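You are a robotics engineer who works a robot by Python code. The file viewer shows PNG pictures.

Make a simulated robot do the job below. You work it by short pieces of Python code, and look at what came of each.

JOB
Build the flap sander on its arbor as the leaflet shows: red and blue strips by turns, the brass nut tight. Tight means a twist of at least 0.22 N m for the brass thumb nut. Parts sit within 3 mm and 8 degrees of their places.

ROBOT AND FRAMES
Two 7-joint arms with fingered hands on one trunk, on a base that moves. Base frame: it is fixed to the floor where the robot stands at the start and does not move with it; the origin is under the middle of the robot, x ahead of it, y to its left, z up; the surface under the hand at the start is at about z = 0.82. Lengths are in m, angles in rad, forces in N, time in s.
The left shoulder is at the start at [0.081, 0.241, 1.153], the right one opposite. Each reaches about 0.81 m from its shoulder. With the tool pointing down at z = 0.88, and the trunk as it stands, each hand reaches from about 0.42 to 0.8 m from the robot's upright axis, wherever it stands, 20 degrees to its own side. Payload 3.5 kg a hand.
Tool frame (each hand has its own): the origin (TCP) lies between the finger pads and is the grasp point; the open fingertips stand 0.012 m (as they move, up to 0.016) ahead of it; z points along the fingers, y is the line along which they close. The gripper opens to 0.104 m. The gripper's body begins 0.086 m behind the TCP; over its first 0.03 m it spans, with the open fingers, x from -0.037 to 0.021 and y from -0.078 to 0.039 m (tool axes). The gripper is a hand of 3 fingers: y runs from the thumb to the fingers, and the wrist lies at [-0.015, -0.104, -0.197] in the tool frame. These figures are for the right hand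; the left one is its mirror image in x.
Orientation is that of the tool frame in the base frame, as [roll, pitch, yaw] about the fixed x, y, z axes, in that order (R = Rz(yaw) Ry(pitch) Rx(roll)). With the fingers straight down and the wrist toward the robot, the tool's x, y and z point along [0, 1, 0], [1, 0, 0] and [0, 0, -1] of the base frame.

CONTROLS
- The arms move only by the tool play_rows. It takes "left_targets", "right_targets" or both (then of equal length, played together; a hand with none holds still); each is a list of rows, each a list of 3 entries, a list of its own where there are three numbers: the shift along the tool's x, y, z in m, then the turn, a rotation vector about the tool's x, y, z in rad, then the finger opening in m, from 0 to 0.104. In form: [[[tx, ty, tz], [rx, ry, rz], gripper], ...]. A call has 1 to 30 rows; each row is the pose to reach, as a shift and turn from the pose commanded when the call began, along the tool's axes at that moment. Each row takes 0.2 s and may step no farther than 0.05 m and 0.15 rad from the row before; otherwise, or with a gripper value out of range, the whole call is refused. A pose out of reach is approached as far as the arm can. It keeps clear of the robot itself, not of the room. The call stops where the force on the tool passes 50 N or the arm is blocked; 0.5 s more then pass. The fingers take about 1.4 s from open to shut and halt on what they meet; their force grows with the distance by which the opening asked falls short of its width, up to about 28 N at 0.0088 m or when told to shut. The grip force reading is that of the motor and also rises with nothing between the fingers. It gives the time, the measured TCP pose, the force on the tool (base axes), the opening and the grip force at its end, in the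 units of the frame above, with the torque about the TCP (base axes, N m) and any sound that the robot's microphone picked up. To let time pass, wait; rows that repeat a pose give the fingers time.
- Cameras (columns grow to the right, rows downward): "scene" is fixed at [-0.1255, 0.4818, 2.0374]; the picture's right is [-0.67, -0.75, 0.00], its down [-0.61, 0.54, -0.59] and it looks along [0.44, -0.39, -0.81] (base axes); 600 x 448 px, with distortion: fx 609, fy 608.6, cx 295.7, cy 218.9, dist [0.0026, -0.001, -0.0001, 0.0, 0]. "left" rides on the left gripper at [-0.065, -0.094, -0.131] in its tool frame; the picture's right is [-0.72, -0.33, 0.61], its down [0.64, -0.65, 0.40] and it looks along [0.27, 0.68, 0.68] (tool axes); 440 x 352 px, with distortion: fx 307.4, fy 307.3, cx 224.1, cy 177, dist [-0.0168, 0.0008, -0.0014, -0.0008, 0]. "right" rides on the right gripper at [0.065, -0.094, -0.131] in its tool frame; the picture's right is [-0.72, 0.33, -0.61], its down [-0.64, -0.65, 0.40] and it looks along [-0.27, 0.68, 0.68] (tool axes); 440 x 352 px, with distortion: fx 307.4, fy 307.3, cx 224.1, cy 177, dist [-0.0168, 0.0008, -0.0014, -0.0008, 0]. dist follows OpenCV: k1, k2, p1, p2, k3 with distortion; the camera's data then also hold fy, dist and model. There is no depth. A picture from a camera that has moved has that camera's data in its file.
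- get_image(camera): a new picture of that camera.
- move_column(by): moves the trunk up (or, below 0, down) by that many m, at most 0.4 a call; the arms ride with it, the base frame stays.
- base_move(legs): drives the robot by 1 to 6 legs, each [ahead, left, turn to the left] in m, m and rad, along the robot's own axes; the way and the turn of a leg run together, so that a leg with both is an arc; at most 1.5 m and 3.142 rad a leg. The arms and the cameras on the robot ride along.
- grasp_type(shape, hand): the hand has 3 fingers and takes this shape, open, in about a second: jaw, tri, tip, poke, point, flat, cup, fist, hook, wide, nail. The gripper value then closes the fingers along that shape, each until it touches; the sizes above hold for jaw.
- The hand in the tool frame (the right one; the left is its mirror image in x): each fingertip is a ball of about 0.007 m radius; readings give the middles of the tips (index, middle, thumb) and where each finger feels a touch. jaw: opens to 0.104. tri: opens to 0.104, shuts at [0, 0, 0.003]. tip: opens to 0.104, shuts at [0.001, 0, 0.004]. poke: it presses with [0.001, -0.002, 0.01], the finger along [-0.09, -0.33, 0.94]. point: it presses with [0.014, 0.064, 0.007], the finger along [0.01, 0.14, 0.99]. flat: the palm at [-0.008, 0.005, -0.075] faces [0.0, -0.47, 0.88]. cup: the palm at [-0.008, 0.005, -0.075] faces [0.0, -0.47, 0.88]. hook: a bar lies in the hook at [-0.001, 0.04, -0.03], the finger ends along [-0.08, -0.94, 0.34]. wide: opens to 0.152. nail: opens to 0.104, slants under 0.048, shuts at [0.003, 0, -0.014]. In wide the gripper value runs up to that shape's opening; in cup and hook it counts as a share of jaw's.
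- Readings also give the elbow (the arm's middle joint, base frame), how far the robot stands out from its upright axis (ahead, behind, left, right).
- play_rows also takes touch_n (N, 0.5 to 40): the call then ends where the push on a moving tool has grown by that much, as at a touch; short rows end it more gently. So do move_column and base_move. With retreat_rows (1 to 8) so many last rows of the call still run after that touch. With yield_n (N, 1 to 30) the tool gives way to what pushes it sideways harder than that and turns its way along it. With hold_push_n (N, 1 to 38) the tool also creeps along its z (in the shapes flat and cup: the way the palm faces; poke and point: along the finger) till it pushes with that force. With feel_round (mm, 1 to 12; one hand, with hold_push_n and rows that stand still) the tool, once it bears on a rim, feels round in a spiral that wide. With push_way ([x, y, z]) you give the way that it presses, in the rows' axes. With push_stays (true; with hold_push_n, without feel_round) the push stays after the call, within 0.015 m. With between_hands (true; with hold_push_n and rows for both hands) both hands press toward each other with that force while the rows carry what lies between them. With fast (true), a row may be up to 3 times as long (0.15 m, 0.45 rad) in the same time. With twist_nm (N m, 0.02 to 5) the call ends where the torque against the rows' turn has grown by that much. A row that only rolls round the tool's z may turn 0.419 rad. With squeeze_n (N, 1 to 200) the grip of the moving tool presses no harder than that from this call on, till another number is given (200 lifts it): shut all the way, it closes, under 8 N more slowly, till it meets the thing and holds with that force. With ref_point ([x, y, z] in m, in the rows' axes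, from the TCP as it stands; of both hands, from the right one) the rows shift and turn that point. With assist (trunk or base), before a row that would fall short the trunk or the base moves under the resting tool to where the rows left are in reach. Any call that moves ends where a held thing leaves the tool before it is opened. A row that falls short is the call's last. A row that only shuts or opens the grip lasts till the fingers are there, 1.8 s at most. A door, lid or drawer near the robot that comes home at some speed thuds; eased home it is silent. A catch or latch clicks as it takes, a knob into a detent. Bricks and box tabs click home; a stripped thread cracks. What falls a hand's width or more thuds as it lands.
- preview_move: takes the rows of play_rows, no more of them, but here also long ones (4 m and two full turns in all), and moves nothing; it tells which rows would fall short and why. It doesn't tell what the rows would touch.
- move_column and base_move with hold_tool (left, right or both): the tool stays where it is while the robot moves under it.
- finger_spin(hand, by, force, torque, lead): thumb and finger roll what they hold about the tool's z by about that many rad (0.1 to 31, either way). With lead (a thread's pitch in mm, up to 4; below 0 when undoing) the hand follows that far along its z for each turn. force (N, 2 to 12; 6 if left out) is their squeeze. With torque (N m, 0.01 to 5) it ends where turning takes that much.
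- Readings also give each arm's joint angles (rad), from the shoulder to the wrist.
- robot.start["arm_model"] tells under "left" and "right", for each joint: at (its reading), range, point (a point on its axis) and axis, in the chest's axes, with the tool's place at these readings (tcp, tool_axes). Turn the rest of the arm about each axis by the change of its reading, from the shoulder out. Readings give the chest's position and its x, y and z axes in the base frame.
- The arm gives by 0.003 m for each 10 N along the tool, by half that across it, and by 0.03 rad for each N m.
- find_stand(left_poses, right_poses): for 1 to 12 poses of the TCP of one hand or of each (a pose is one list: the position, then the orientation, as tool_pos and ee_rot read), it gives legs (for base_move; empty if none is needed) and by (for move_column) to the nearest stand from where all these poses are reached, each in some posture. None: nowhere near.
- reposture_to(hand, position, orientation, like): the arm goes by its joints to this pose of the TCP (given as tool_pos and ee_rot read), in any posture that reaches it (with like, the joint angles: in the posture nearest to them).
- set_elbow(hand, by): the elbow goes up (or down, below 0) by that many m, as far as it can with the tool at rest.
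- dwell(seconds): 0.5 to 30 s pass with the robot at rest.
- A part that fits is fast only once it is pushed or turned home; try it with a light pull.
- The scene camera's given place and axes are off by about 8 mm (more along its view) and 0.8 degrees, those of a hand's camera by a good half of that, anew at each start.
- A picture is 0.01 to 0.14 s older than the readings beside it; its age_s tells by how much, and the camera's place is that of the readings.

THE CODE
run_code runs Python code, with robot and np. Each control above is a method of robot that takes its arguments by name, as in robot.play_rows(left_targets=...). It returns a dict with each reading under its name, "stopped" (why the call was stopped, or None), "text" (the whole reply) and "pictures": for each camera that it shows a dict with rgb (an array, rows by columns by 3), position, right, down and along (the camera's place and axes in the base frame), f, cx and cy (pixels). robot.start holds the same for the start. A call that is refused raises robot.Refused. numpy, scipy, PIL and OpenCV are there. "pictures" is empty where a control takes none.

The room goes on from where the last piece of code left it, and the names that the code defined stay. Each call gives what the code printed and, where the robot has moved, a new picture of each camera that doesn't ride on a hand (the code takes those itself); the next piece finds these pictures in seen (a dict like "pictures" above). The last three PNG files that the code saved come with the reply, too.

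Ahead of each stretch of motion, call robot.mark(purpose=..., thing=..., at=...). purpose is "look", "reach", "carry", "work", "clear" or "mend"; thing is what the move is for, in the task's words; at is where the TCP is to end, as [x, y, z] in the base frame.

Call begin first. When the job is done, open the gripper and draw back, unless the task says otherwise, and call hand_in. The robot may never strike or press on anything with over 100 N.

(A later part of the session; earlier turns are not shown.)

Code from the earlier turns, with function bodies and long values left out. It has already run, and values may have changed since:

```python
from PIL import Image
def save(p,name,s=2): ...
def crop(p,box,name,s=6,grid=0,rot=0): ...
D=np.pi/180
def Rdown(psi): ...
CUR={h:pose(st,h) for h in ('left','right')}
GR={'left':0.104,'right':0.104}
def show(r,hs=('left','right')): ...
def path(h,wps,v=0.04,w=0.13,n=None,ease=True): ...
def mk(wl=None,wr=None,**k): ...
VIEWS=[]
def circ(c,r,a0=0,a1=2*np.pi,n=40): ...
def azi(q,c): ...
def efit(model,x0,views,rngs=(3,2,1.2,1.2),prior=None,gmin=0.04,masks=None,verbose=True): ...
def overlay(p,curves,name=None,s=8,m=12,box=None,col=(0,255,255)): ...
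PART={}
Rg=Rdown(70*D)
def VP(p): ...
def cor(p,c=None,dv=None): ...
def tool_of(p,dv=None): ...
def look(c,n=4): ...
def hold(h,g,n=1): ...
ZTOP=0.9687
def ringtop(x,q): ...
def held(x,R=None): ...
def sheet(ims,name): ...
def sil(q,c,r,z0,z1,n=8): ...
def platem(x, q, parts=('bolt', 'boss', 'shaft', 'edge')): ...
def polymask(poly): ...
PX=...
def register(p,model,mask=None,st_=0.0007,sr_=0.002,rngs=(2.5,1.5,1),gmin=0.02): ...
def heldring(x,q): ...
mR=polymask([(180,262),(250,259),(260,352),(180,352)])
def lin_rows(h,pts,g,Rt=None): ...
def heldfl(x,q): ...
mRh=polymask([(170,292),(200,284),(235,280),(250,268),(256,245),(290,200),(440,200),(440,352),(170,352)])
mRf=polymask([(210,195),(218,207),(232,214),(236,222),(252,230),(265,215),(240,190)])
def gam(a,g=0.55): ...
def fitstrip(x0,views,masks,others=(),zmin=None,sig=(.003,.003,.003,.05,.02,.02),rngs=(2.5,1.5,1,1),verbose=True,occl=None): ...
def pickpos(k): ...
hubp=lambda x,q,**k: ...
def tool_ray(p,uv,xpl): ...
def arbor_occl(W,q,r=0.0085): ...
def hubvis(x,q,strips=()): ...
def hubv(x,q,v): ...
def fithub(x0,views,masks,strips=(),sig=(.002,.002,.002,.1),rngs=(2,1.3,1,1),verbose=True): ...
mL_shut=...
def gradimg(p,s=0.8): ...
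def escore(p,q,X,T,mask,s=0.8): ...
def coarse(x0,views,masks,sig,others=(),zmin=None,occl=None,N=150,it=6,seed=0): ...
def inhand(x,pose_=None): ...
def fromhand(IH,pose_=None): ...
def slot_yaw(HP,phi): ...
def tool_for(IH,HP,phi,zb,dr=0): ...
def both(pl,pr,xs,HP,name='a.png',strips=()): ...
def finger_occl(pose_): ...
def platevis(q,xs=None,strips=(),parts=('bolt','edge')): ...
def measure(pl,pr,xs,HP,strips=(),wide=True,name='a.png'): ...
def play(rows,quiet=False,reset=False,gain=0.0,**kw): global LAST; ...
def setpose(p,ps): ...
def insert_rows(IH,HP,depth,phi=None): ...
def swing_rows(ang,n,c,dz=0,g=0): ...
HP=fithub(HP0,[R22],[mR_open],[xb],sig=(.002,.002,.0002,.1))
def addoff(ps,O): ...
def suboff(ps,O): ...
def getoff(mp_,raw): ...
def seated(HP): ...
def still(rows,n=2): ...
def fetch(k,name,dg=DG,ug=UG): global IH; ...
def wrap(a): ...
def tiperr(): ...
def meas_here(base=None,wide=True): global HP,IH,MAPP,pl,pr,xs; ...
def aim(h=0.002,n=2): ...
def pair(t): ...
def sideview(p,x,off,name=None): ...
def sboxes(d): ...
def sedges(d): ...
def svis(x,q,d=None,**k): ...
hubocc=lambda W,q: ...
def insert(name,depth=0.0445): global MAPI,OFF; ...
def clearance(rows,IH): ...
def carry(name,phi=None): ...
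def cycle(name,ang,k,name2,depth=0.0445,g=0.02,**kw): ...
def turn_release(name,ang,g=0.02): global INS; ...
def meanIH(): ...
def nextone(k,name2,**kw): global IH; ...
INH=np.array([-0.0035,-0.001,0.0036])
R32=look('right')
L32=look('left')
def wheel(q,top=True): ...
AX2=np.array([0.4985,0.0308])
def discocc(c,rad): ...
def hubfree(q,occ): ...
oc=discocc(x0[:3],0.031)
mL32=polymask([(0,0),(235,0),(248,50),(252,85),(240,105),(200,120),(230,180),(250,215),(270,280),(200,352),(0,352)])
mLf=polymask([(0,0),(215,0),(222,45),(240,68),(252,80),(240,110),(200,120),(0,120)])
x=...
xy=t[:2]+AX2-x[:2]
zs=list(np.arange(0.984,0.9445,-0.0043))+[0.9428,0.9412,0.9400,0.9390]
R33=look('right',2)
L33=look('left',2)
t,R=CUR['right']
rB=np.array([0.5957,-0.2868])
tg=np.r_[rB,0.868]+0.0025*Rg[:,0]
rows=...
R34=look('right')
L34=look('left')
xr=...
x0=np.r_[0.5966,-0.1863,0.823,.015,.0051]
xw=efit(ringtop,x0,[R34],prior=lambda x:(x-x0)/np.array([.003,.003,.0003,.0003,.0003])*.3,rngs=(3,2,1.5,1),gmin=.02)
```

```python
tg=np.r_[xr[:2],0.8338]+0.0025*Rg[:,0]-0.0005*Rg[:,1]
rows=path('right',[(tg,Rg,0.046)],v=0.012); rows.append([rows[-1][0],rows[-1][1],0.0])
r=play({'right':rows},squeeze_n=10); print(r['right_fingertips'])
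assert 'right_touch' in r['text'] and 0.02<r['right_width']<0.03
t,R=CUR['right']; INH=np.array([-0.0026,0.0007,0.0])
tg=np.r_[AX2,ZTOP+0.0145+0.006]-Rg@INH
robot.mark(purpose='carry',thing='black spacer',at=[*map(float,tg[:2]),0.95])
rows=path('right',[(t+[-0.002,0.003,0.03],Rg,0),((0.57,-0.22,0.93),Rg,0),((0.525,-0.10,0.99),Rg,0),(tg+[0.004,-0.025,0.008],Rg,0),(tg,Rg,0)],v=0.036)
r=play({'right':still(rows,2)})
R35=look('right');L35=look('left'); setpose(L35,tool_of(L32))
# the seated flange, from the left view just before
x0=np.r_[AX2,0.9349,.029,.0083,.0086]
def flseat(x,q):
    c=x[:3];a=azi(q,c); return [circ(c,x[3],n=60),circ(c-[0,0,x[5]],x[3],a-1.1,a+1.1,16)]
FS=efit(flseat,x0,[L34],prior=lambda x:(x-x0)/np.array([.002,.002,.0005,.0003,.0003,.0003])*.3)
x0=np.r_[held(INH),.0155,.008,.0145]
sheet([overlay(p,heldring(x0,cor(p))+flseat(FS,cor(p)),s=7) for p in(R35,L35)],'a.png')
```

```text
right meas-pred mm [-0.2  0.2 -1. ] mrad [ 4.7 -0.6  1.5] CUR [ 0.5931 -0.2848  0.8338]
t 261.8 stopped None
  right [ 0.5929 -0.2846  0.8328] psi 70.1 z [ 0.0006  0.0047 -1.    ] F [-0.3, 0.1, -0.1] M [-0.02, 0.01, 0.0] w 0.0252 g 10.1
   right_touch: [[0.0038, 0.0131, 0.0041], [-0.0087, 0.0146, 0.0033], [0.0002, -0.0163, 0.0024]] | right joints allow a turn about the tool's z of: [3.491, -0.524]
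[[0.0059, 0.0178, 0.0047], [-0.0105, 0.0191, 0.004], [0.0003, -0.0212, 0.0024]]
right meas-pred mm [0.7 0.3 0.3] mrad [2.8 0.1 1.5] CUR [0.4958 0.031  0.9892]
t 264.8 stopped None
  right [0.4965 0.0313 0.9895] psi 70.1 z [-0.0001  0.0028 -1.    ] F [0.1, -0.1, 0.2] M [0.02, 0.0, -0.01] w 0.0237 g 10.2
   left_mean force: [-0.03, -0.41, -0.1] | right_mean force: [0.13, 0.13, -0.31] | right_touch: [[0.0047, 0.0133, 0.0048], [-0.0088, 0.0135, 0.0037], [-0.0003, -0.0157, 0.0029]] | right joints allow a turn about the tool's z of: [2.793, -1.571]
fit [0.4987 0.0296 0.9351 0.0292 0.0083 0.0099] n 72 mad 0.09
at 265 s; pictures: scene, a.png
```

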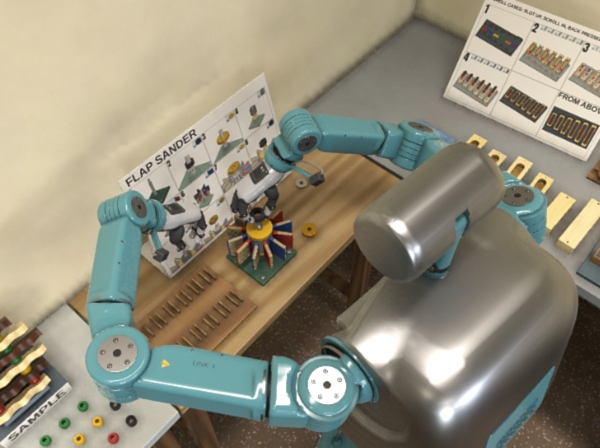

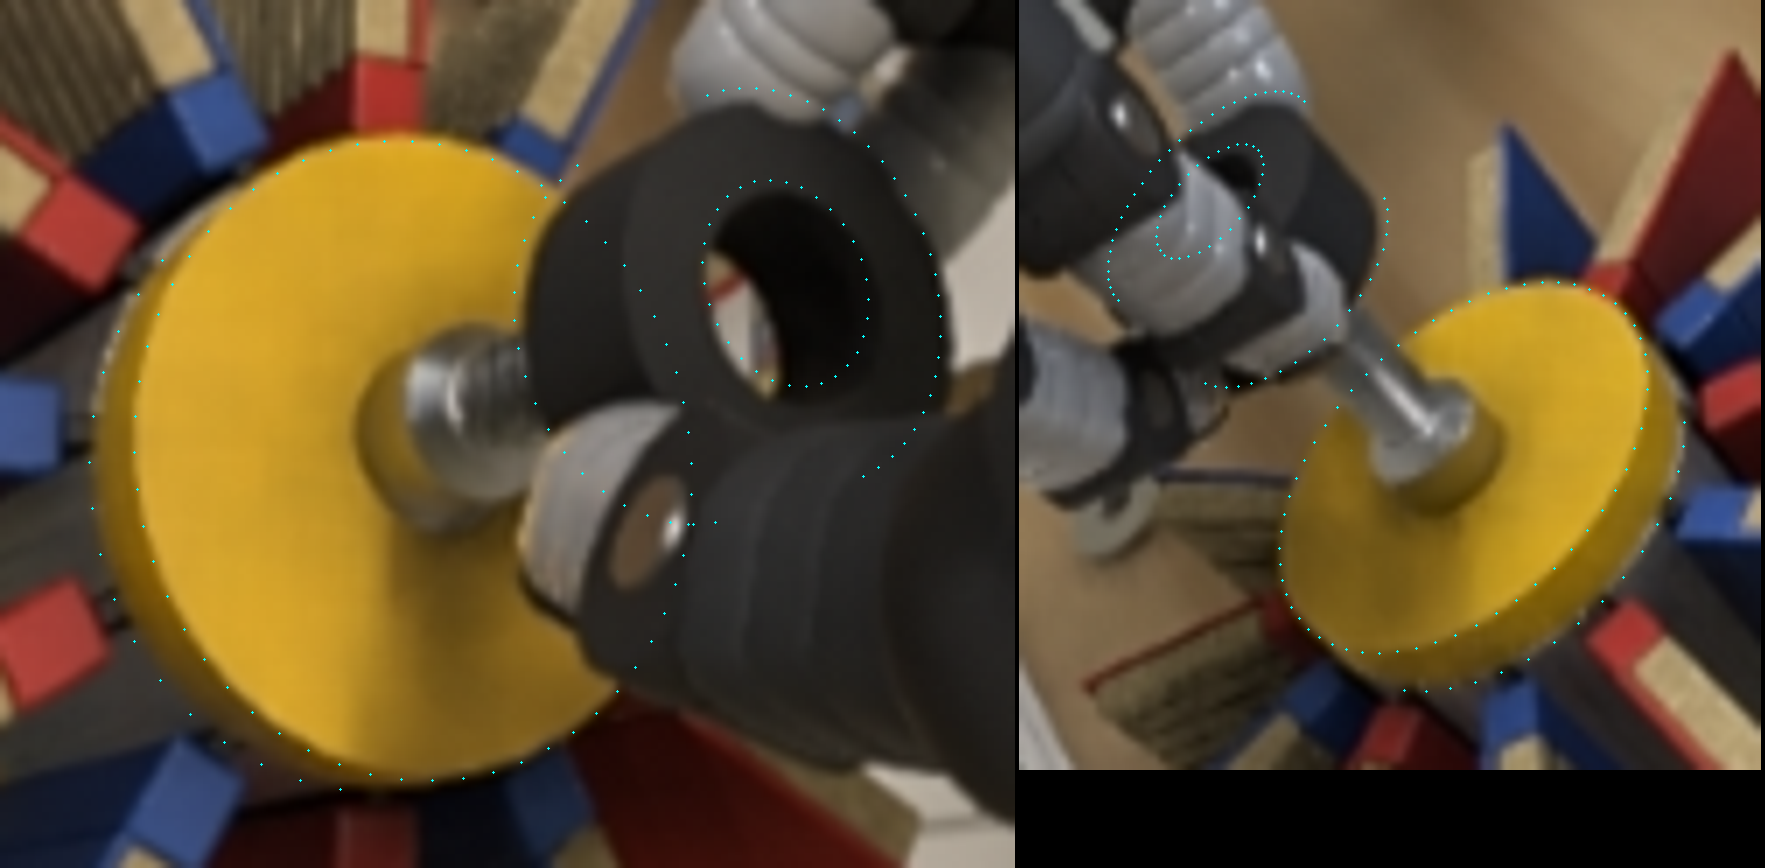

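```python
L241=[p for p in VIEWS if p['cam']=='left' and abs(p['read']['time_s']-241)<1.2][-1]; R241=[p for p in VIEWS if p['cam']=='right' and abs(p['read']['time_s']-241)<1.2][-1]
setpose(L241,MAPI); register(L241,lambda q:hubv(HP,q,hubvis(HP,q,seated(HP))),mL_shut,st_=0.0015,rngs=(4,2.5,1.3,1))
def arborm(x,q,zb=None):  # cx,cy,ztop,rt,zsh,rs,rtop
    c=x[:2];a=azi(q,c); L=sil(q,c,x[3],x[4]+.004,x[2]-.003,10)+[circ([*c,x[2]],x[6],a+1.4,a+4.9,14)]
    if zb: L+=sil(q,c,x[5],zb+.001,x[4]-.003,5)+[circ([*c,zb],x[5],a-1.3,a+1.3,12)]
    return L
x0=np.array([*AX2,0.9695,.0046,0.946,.0076,.0042])
AR=efit(lambda x,q:arborm(x,q,0.9263),x0,[L241,R241],prior=lambda x:(x-x0)/np.array([.002,.002,.003,.001,.0001,.001,.001])*.3,rngs=(2.5,1.5,1,1),gmin=.02)
sheet([overlay(p,arborm(AR,cor(p),0.9263),s=12,m=6) for p in(L241,R241)],'a.png')
```

```text
register left [ 0.08 -0.05  0.47  0.42 -0.26  1.06] sd [0.04 0.16 0.23 1.73 1.68 1.23] n 186
fit [0.4985 0.0311 0.969  0.0048 0.946  0.0082 0.0041] n 107 mad 0.15
at 265 s; pictures: a.png
```

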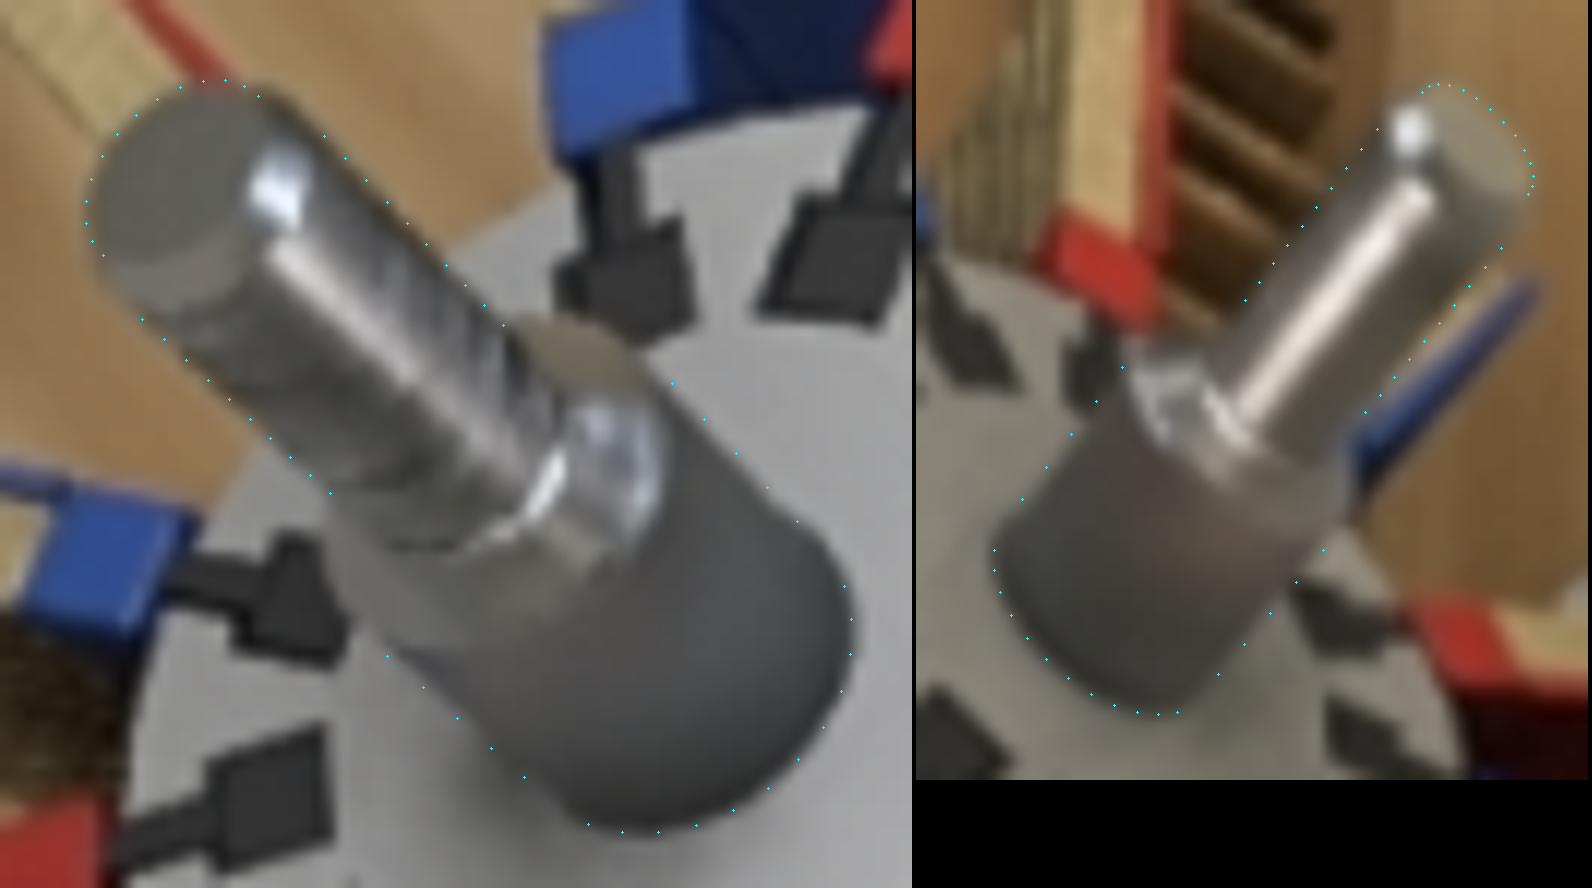

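```python
AX2=np.array([0.4985,0.0310]); AR[:2]=AX2; ZTOP=0.969
def arbor_top(q): return arborm(AR,q)
print(tool_of(L34)[0])
register(L34,lambda q:arbor_top(q)+wheel(q),mL_shut,st_=0.0005,sr_=0.0007,rngs=(2,1.3,1))
x0=np.r_[AX2,0.9349,.0292,.0083,.0086]
FS=efit(lambda x,q:flseat(x,q)[:1],x0,[L34],prior=lambda x:(x-x0)/np.array([.002,.002,.0003,.0002,.0003,.0003])*.3)
setpose(L35,tool_of(L34)); register(L35,lambda q:flseat(FS,q)[:1]+wheel(q),mL32,st_=0.0004,sr_=0.0007)
mRr=polymask([(180,215),(215,205),(260,215),(260,352),(195,352),(195,305),(180,285)])
register(R35,lambda q:flseat(FS,q)[:1],mRr,st_=0.001,sr_=0.001,rngs=(3,2,1.2,1))
x0=np.r_[tool_of(R35)[0]+tool_of(R35)[1]@(INH+[0,-.001,0]),.0155,.008,.0145]
mLr=polymask([(0,0),(225,0),(222,42),(236,55),(243,70),(235,85),(200,120),(0,120)])
x=efit(heldring,x0,[R35,L35],prior=lambda x:(x-x0)/np.array([.003]*3+[.0005]*3)*.3,masks=[mR,mLr],gmin=0.02)
sheet([overlay(p,heldring(x,cor(p))+flseat(FS,cor(p))[:1]+arborm(AR,cor(p),FS[2]),s=7) for p in(R35,L35)],'a.png'); print(x[:2]-AX2,tool_of(R35)[0])
```

```text
[0.5399 0.179  0.9837]
register left [ 0.1   0.08  0.08 -0.05  0.32  0.14] sd [0.14 0.3  0.28 0.68 0.62 0.67] n 65
fit [0.4989 0.0294 0.9349 0.0292 0.0083 0.0086] n 57 mad 0.08
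register left [-0.05  0.03 -0.02 -0.02  0.22  0.04] sd [0.14 0.25 0.24 0.66 0.64 0.67] n 77
register right [ 0.4  -0.62 -0.58 -0.   -0.   -0.  ] sd [0.19 0.15 0.47 0.99 1.   1.  ] n 37
fit [0.5004 0.0293 0.988  0.0158 0.0085 0.0142] n 64 mad 0.08
[ 0.0019 -0.0017] [0.4962 0.0304 0.9886]
at 265 s; pictures: a.png
```

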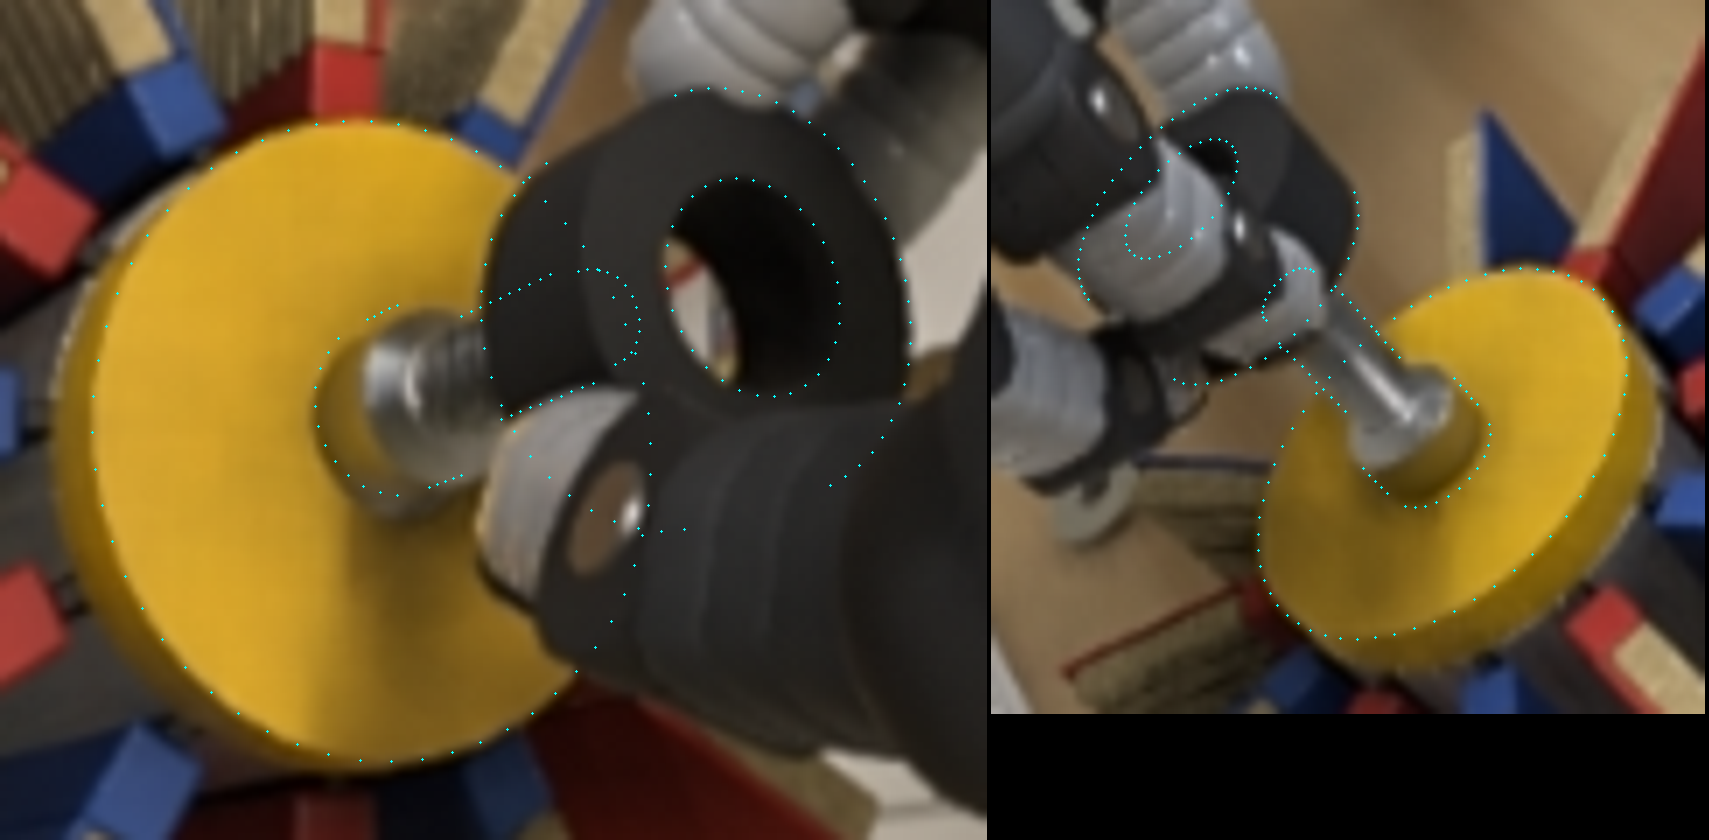

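```python
CUR['right']=tool_of(R35); t,R=CUR['right']; xy=t[:2]-np.array([0.0017,-0.0011])
zs=list(np.arange(0.986,0.9555,-0.0038))+[0.9535,0.952,0.9508,0.9498]
r=play({'right':lin_rows('right',[[*xy,z] for z in zs],0)},touch_n=3)
R36=look('right',2);L36=look('left',2)
sheet([np.array(Image.fromarray(q['rgb']).crop(b).resize((900,900),Image.LANCZOS)) for q,b in ((R36,(120,160,280,320)),(L36,(190,20,330,160)))],'a.png')
```

```text
right meas-pred mm [-0.7  0.7  1.7] mrad [ 4.7 -0.6  1.5] CUR [0.4945 0.0315 0.9498]
t 267.7 stopped None
  right [0.4938 0.0322 0.9515] psi 70.1 z [ 0.0006  0.0047 -1.    ] F [1.0, 0.1, 0.3] M [0.03, -0.03, -0.03] w 0.0243 g 10.5
   right_touch: [[0.004, 0.0135, 0.0035], [-0.0081, 0.0141, 0.0044], [0.0001, -0.0164, 0.0031]] | right joints allow a turn about the tool's z of: [2.967, -1.571]
at 268 s; pictures: scene, a.png
```

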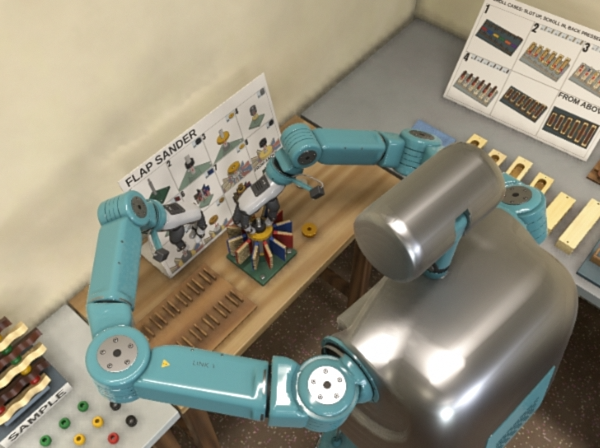

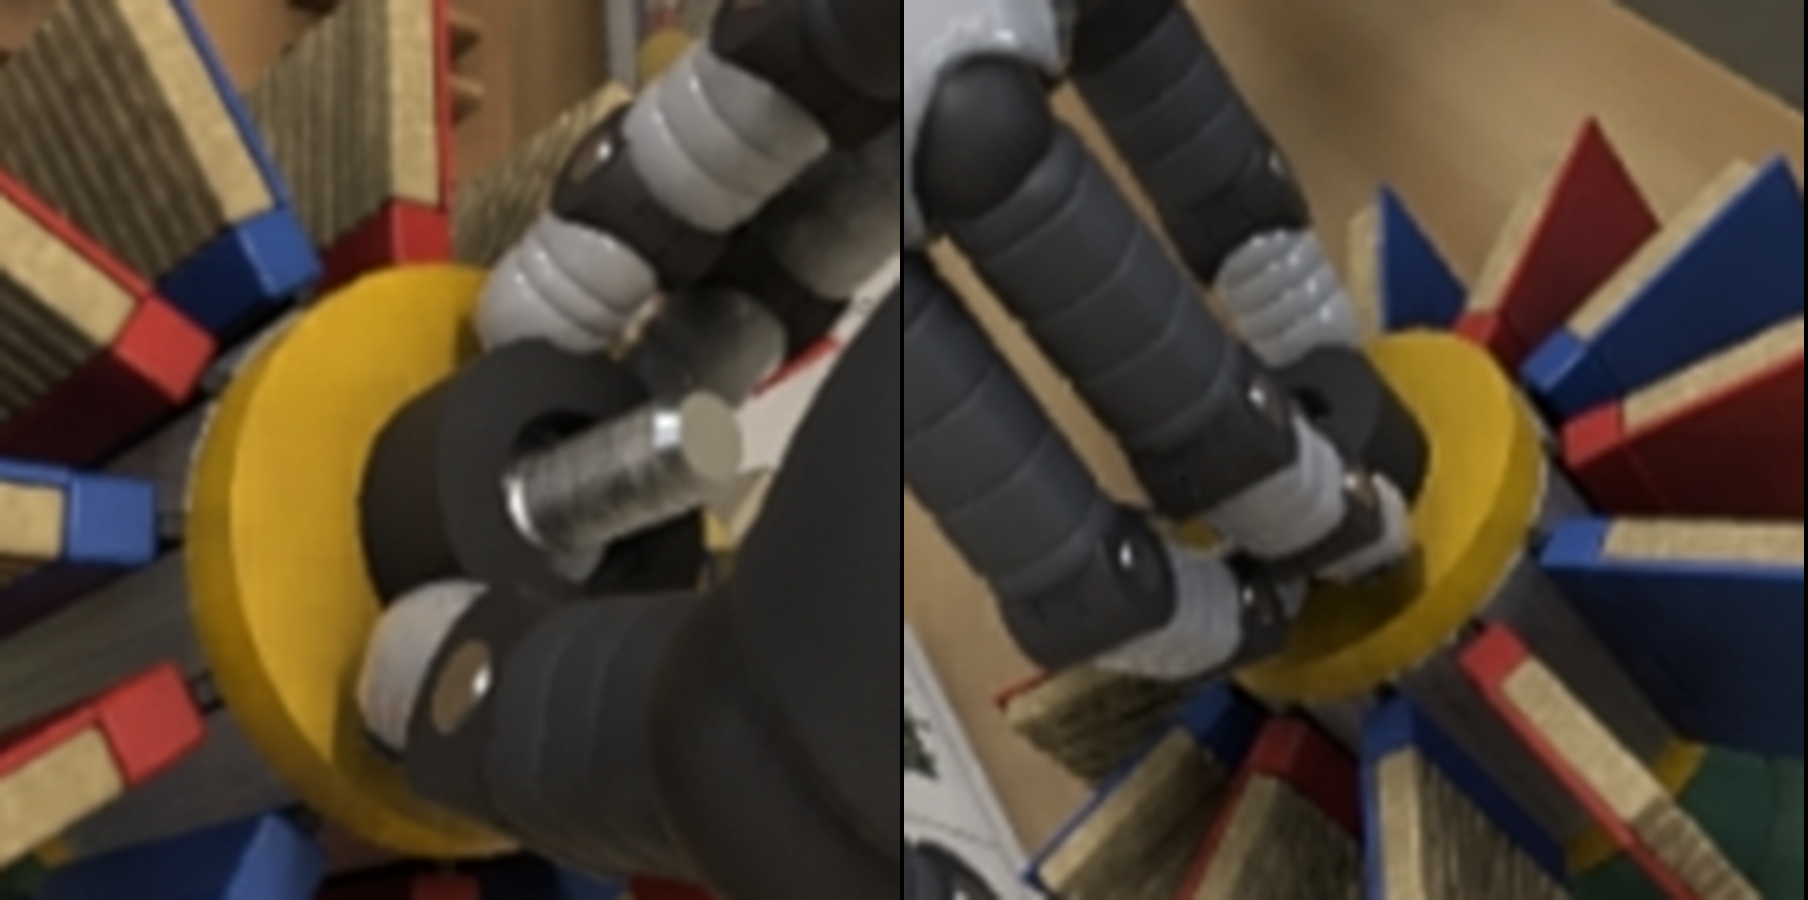

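```python
robot.mark(purpose='clear',thing='black spacer',at=[0.495,0.03,0.99])
t,R=CUR['right']
r=play({'right':hold('right',0.045)},quiet=True)
Rn=Rdown(85*D); wp=np.array([0.597,-0.1855])
robot.mark(purpose='reach',thing='washer',at=[float(wp[0]),float(wp[1]),0.828])
rows=mk(None,[(t+[0,0,0.022],Rg,0.046),(t+[0.002,-0.012,0.044],Rg,0.046),((0.525,-0.075,0.985),Rdown(75*D),0.046),((0.572,-0.175,0.905),Rn,0.046)],v=0.034)
r=play(rows)
r=robot.grasp_type(shape='nail',hand='right'); LAST=r; GR['right']=0.104; show(r,('right',)); print(r['right_fingertips'],r['right_shape'])
R37=look('right');L37=look('left'); setpose(L37,tool_of(L35))
save(R37,'a.png',2); crop(L37,(200,30,370,200),'b.png',5)
```

```text
right meas-pred mm [-0.8  0.3  1.5] mrad [ 5.7  1.5 -2.3] CUR [ 0.572 -0.175  0.905]
t 271.6 stopped None
  right [ 0.5712 -0.1747  0.9065] psi 84.9 z [-0.0015  0.0057 -1.    ] F [-1.0, -0.2, 0.0] M [0.02, 0.0, -0.02] w 0.0433 g 0.1
   right joints allow a turn about the tool's z of: [3.84, -0.873]
t 272.5 stopped None
  right [ 0.5715 -0.1746  0.907 ] psi 84.8 z [ 0.002   0.0004 -1.    ] F [-0.2, 0.4, 0.0] M [-0.03, 0.0, -0.03] w 0.0991 g 0.0
[[0.0013, 0.0581, 0.0033], [-0.0093, -0.0036, -0.0429], [-0.0006, -0.0589, 0.002]] nail
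at 272 s; pictures: scene, a.png, b.png
```

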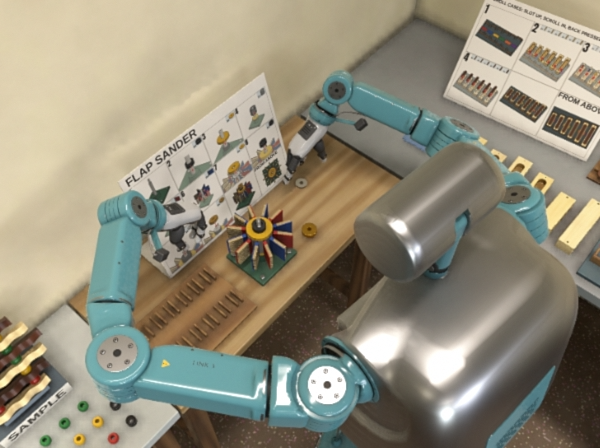

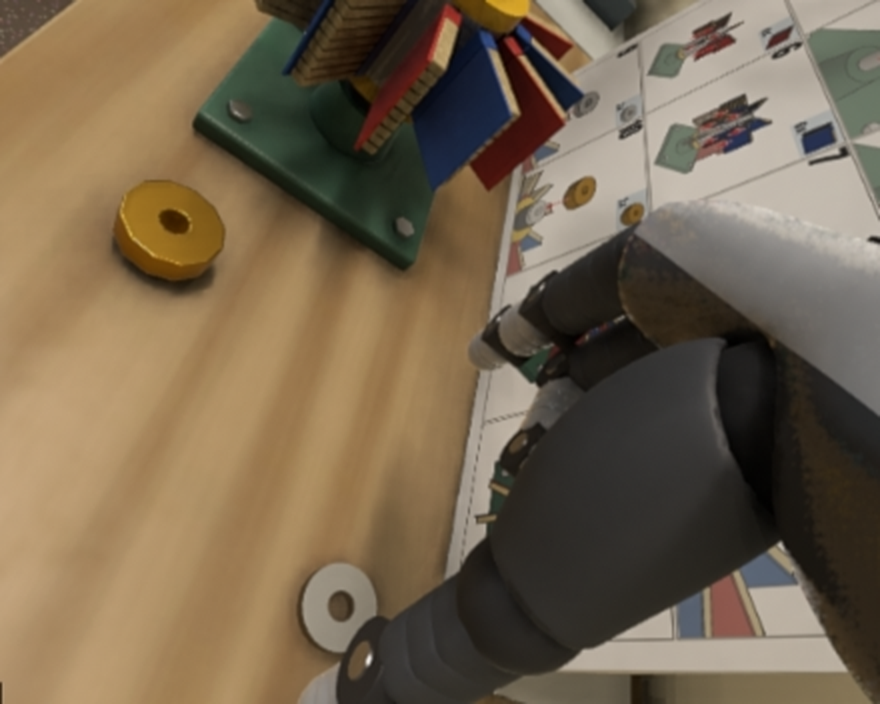

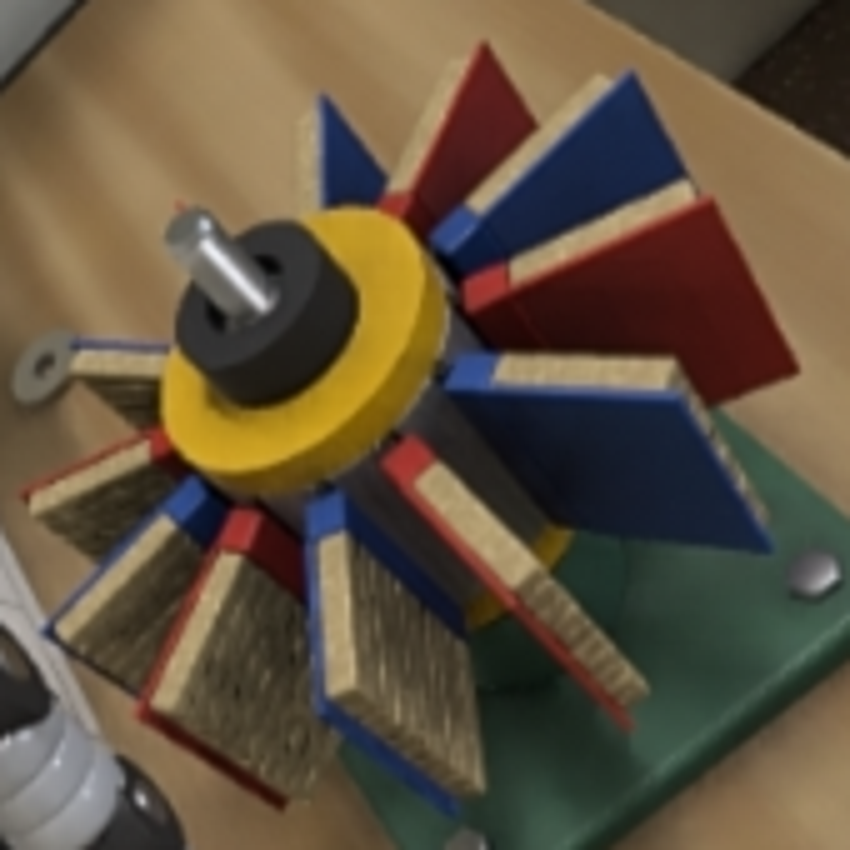

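```python
print(CUR, GR, PART)
save(R37,'r37.png',3)
```

```text
{'left': (array([0.54 , 0.18 , 0.985]), array([[ 0.9925,  0.1219,  0.    ],
       [ 0.1219, -0.9925,  0.    ],
       [-0.    ,  0.    , -1.    ]])), 'right': (array([ 0.572, -0.175,  0.905]), array([[-0.9962,  0.0872, -0.    ],
       [ 0.0872,  0.9962,  0.    ],
       [-0.    , -0.    , -1.    ]]))} {'left': 0.014, 'right': 0.104} {'ringA': array([ 0.5817, -0.1152,  0.8318,  0.016 ,  0.0055,  0.0128]), 'ringB': array([ 0.5958, -0.2867,  0.8331,  0.0157,  0.0077,  0.0137]), 'flA': array([ 0.4987, -0.195 ,  0.828 ,  0.0293,  0.0078,  0.008 ]), 'flB': array([ 0.478 , -0.295 ,  0.8288,  0.0293,  0.0077,  0.0001]), 'washer': array([ 0.5966, -0.1863,  0.823 ,  0.015 ,  0.0051,  0.    ]), 'nut': array([ 0.4713, -0.0969,  0.8351,  0.0185,  0.0049,  0.011 ])}
at 272 s; pictures: r37.png
```

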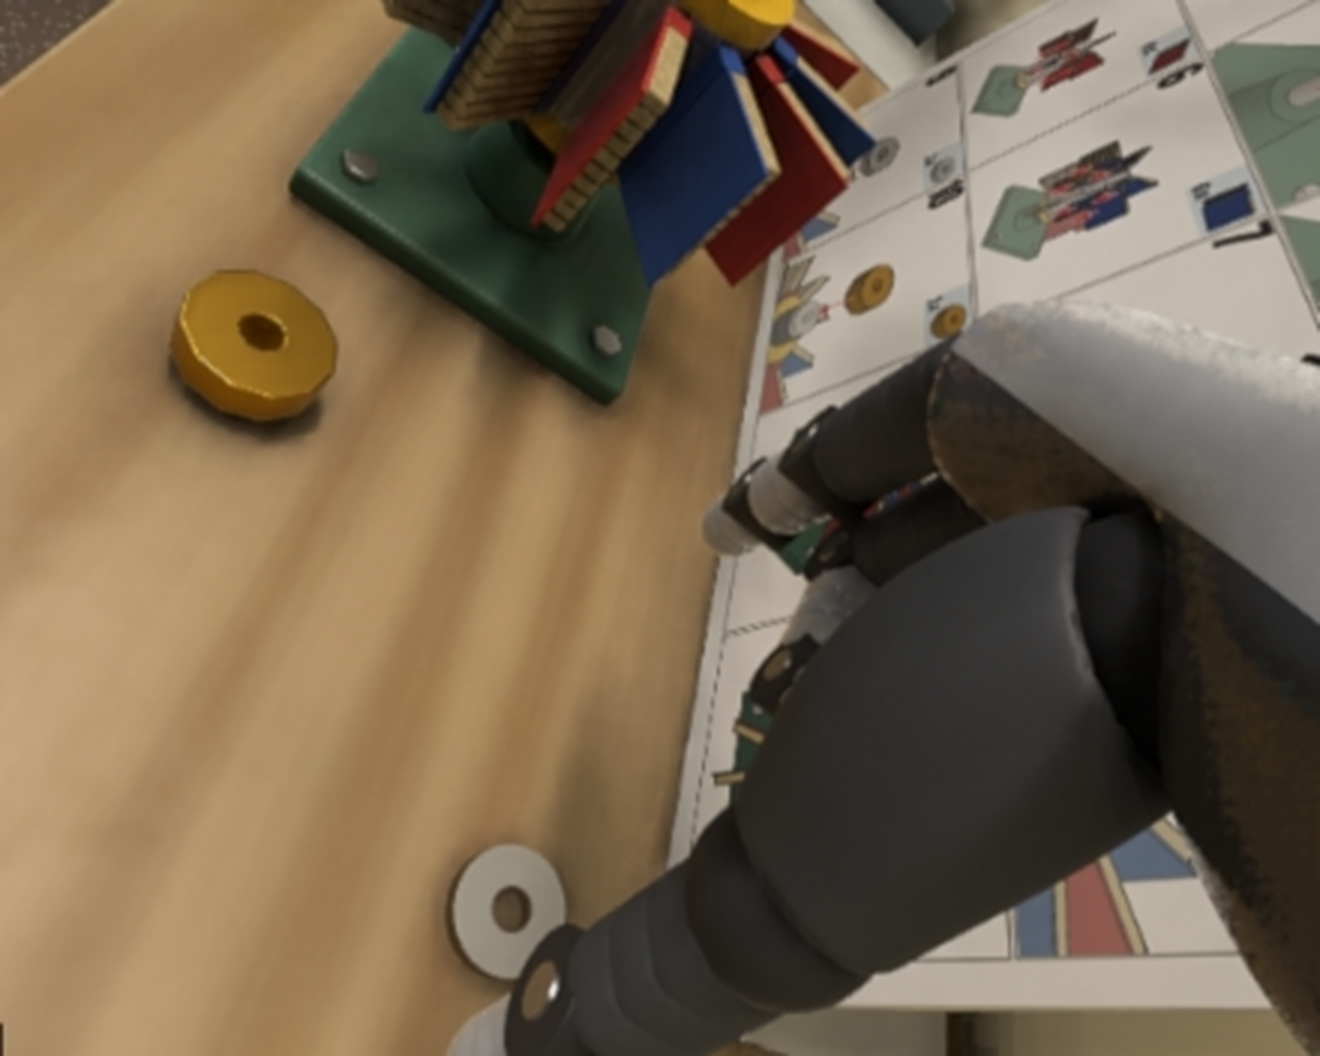

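```python
print(R37.get('dv'), VP(R37)*1e3)
q=cor(R37)
L=platem(PX,q,('bolt','edge','boss'))
overlay(R37,L+ringtop(PART['nut'],q)+ringtop(PART['washer'],q),'ov.png',s=4,box=(40,0,260,340))
print(LAST['text'])
```

```text
[ 0.0005 -0.0004 -0.002  -0.0004  0.002   0.0043] [ 0.5    -0.4    -2.     -0.4117  2.0449  4.3256]
time_s: 272.5
left_tool_pos: [0.5397, 0.1779, 0.9865]
left_ee_rot: [3.139, 0.0, 0.122]
left_wrist_force: [-0.2, -0.5, -0.2]
left_moment: [0.0, 0.0, 0.05]
left_width: 0.0134
left_gripper_force: 0.0
left_shape: jaw
left_fingertips: [[-0.0058, 0.0144, 0.0039], [0.0105, 0.0143, 0.0037], [0.0002, -0.0154, 0.0028]]
left_joint angles: [1.868, 0.81, -1.662, 1.501, 2.138, -1.124, -0.873]
left_elbow: [0.3052, 0.438, 1.1806]
right_tool_pos: [0.5715, -0.1746, 0.907]
right_ee_rot: [3.141, 0.002, 3.05]
right_wrist_force: [-0.2, 0.4, 0.0]
right_moment: [-0.03, 0.0, -0.03]
right_width: 0.0991
right_gripper_force: 0.0
right_shape: nail
right_fingertips: [[0.0013, 0.0581, 0.0033], [-0.0093, -0.0036, -0.0429], [-0.0006, -0.0589, 0.002]]
right_joint angles: [1.258, 0.574, -0.86, 1.278, 1.576, -1.454, -0.955]
right_elbow: [0.3242, -0.3858, 1.0468]
trunk travel left (down, up): [-0.25, 0.504]
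robot x, y, heading: [0.0009, -0.0005, -0.001]
stands out: [0.629, 0.24, 0.506, 0.463]
chest position: [0.0606, -0.0014, 1.1579]
chest axes: [[0.9854, 0.0, -0.1703], [0.0, 1.0, 0.0], [0.1703, 0.0, 0.9854]]
at 272 s; pictures: ov.png
```

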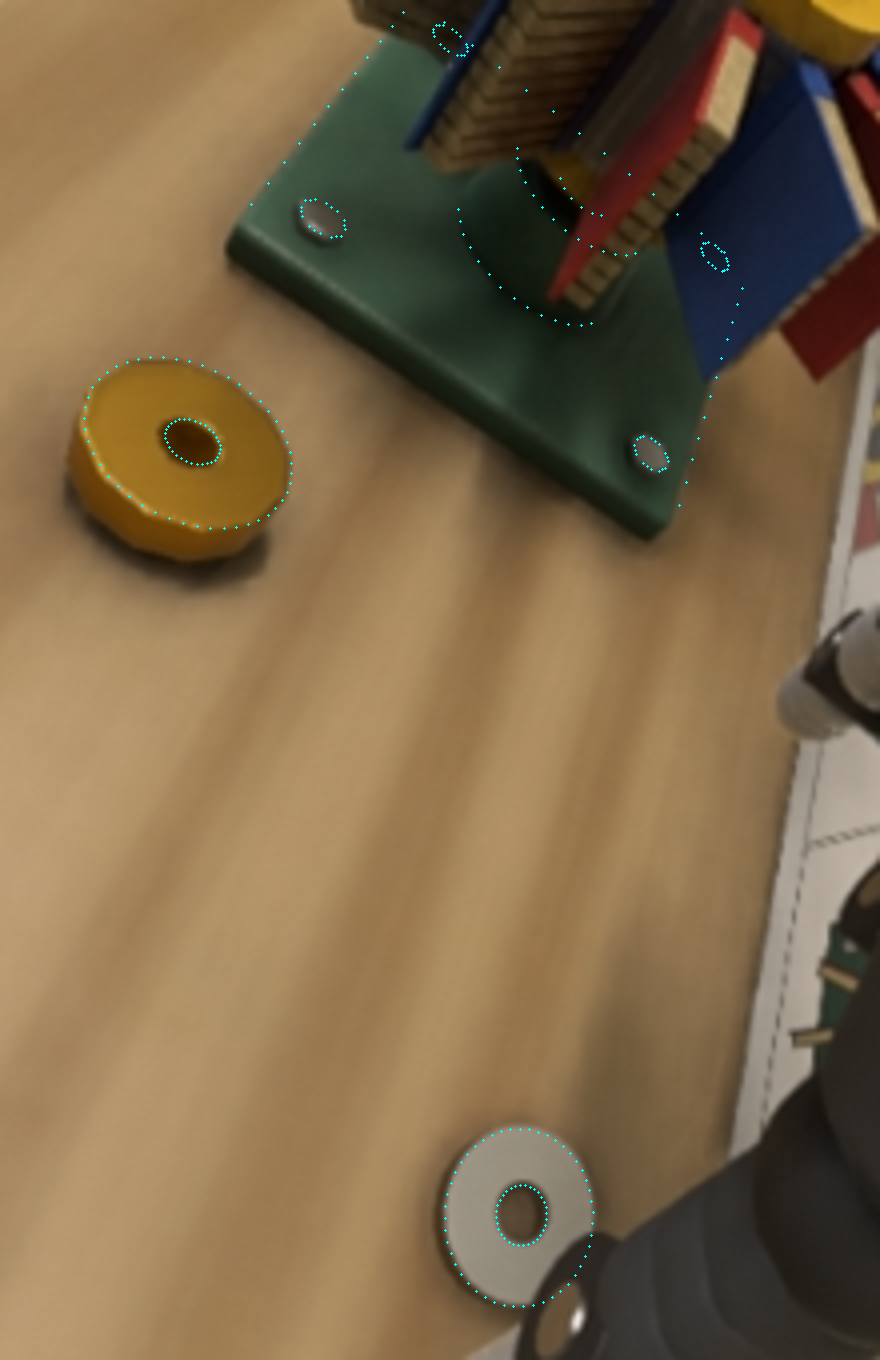

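```python
R37b=look('right',8)
setpose(R37b,tool_of(R37))
mth=polymask([(165,345),(172,312),(190,303),(215,296),(260,270),(440,200),(440,352),(150,352)])
W=efit(ringtop,PART['washer'][:5],[R37b],prior=lambda x:np.array([(x[2]-0.823)/0.0003]),masks=[mth])
N_=efit(ringtop,PART['nut'][:5],[R37b],prior=lambda x:np.array([(x[2]-0.835)/0.0003]))
crop(R37b,(245,30,345,150),'leaf.png',s=10)
crop(R37b,(45,80,125,160),'nut.png',s=10)
crop(R37b,(135,270,205,340),'wash.png',s=10)
```

```text
fit [ 0.5965 -0.1858  0.823   0.015   0.0053] n 68 mad 0.06
fit [ 0.4711 -0.0976  0.835   0.0186  0.0053] n 80 mad 0.18
at 272 s; pictures: leaf.png, nut.png, wash.png
```

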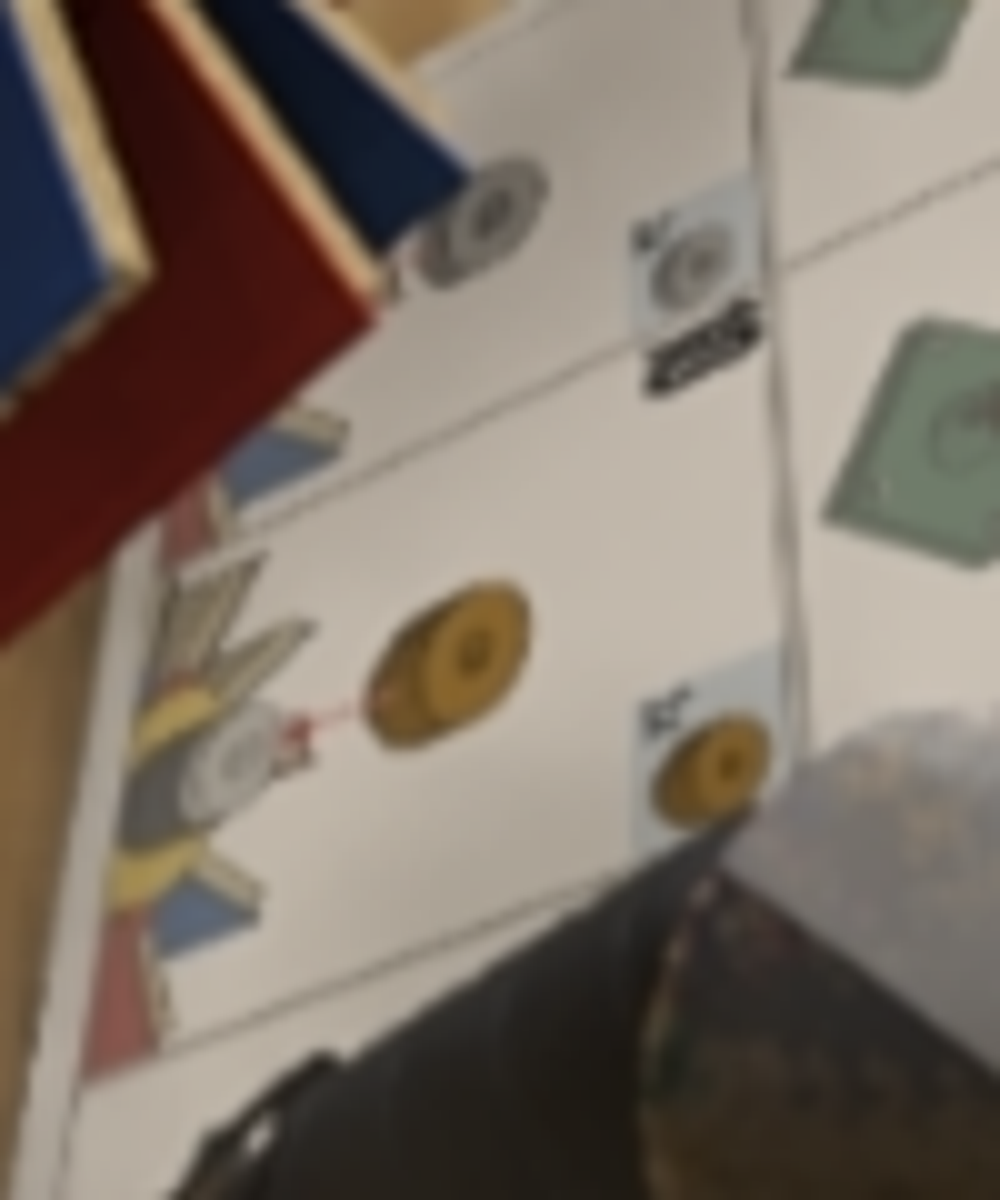

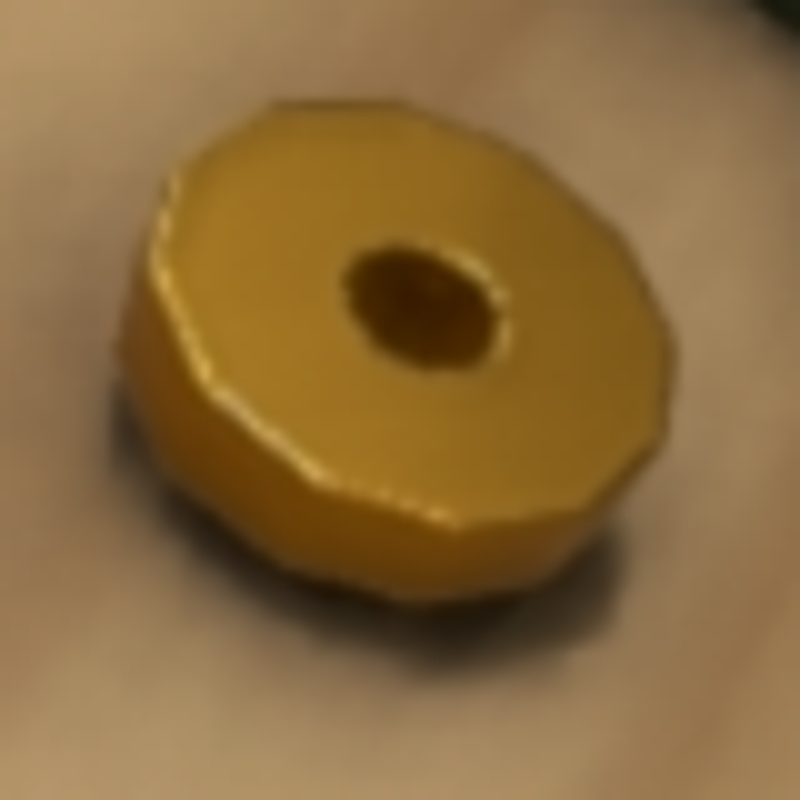

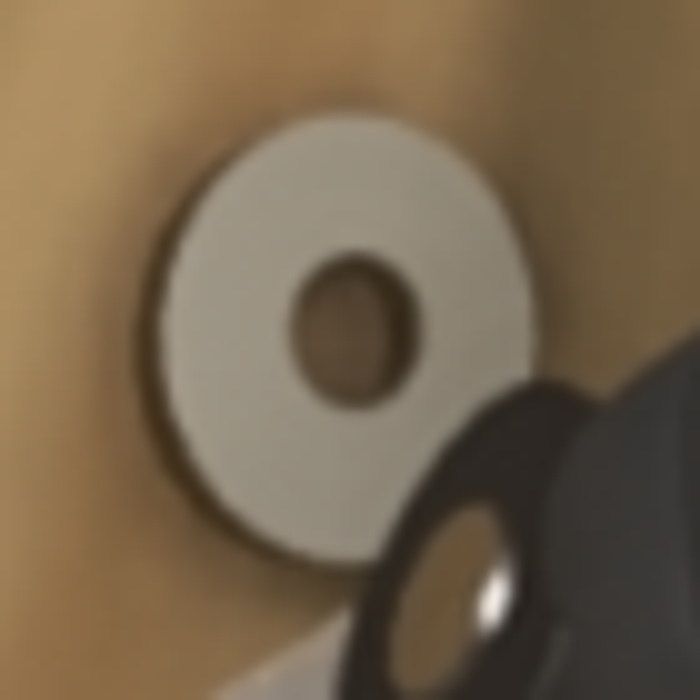

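```python
Rn=Rdown(85*D)
WC=np.array([0.5965,-0.1858])
robot.mark(purpose='reach',thing='washer',at=[0.5965,-0.1858,0.826])
rows=path('right',[([0.590,-0.183,0.875],Rn,0.05),([0.5975,-0.1858,0.848],Rn,0.040)],v=0.014)
print(len(rows))
r=play({'right':still(rows,2)})
print(r['right_fingertips'])
R38=look('right',6); save(R38,'r38.png',3)
```

```text
6
right meas-pred mm [0.8 0.4 0.6] mrad [ 0.4 -2.  -4.3] CUR [ 0.5975 -0.1858  0.848 ]
t 274.5 stopped None
  right [ 0.5983 -0.1854  0.8486] psi 84.8 z [ 0.002   0.0004 -1.    ] F [1.1, 0.2, -0.4] M [0.01, 0.0, -0.02] w 0.0408 g 0.1
   left_mean force: [-0.08, 0.18, -0.15] | right_mean force: [-0.05, -0.19, -0.3] | right joints allow a turn about the tool's z of: [2.618, -0.349]
[[0.0021, 0.0262, -0.0136], [-0.0092, -0.004, -0.0471], [0.0024, -0.0278, -0.0148]]
at 275 s; pictures: scene, r38.png
```

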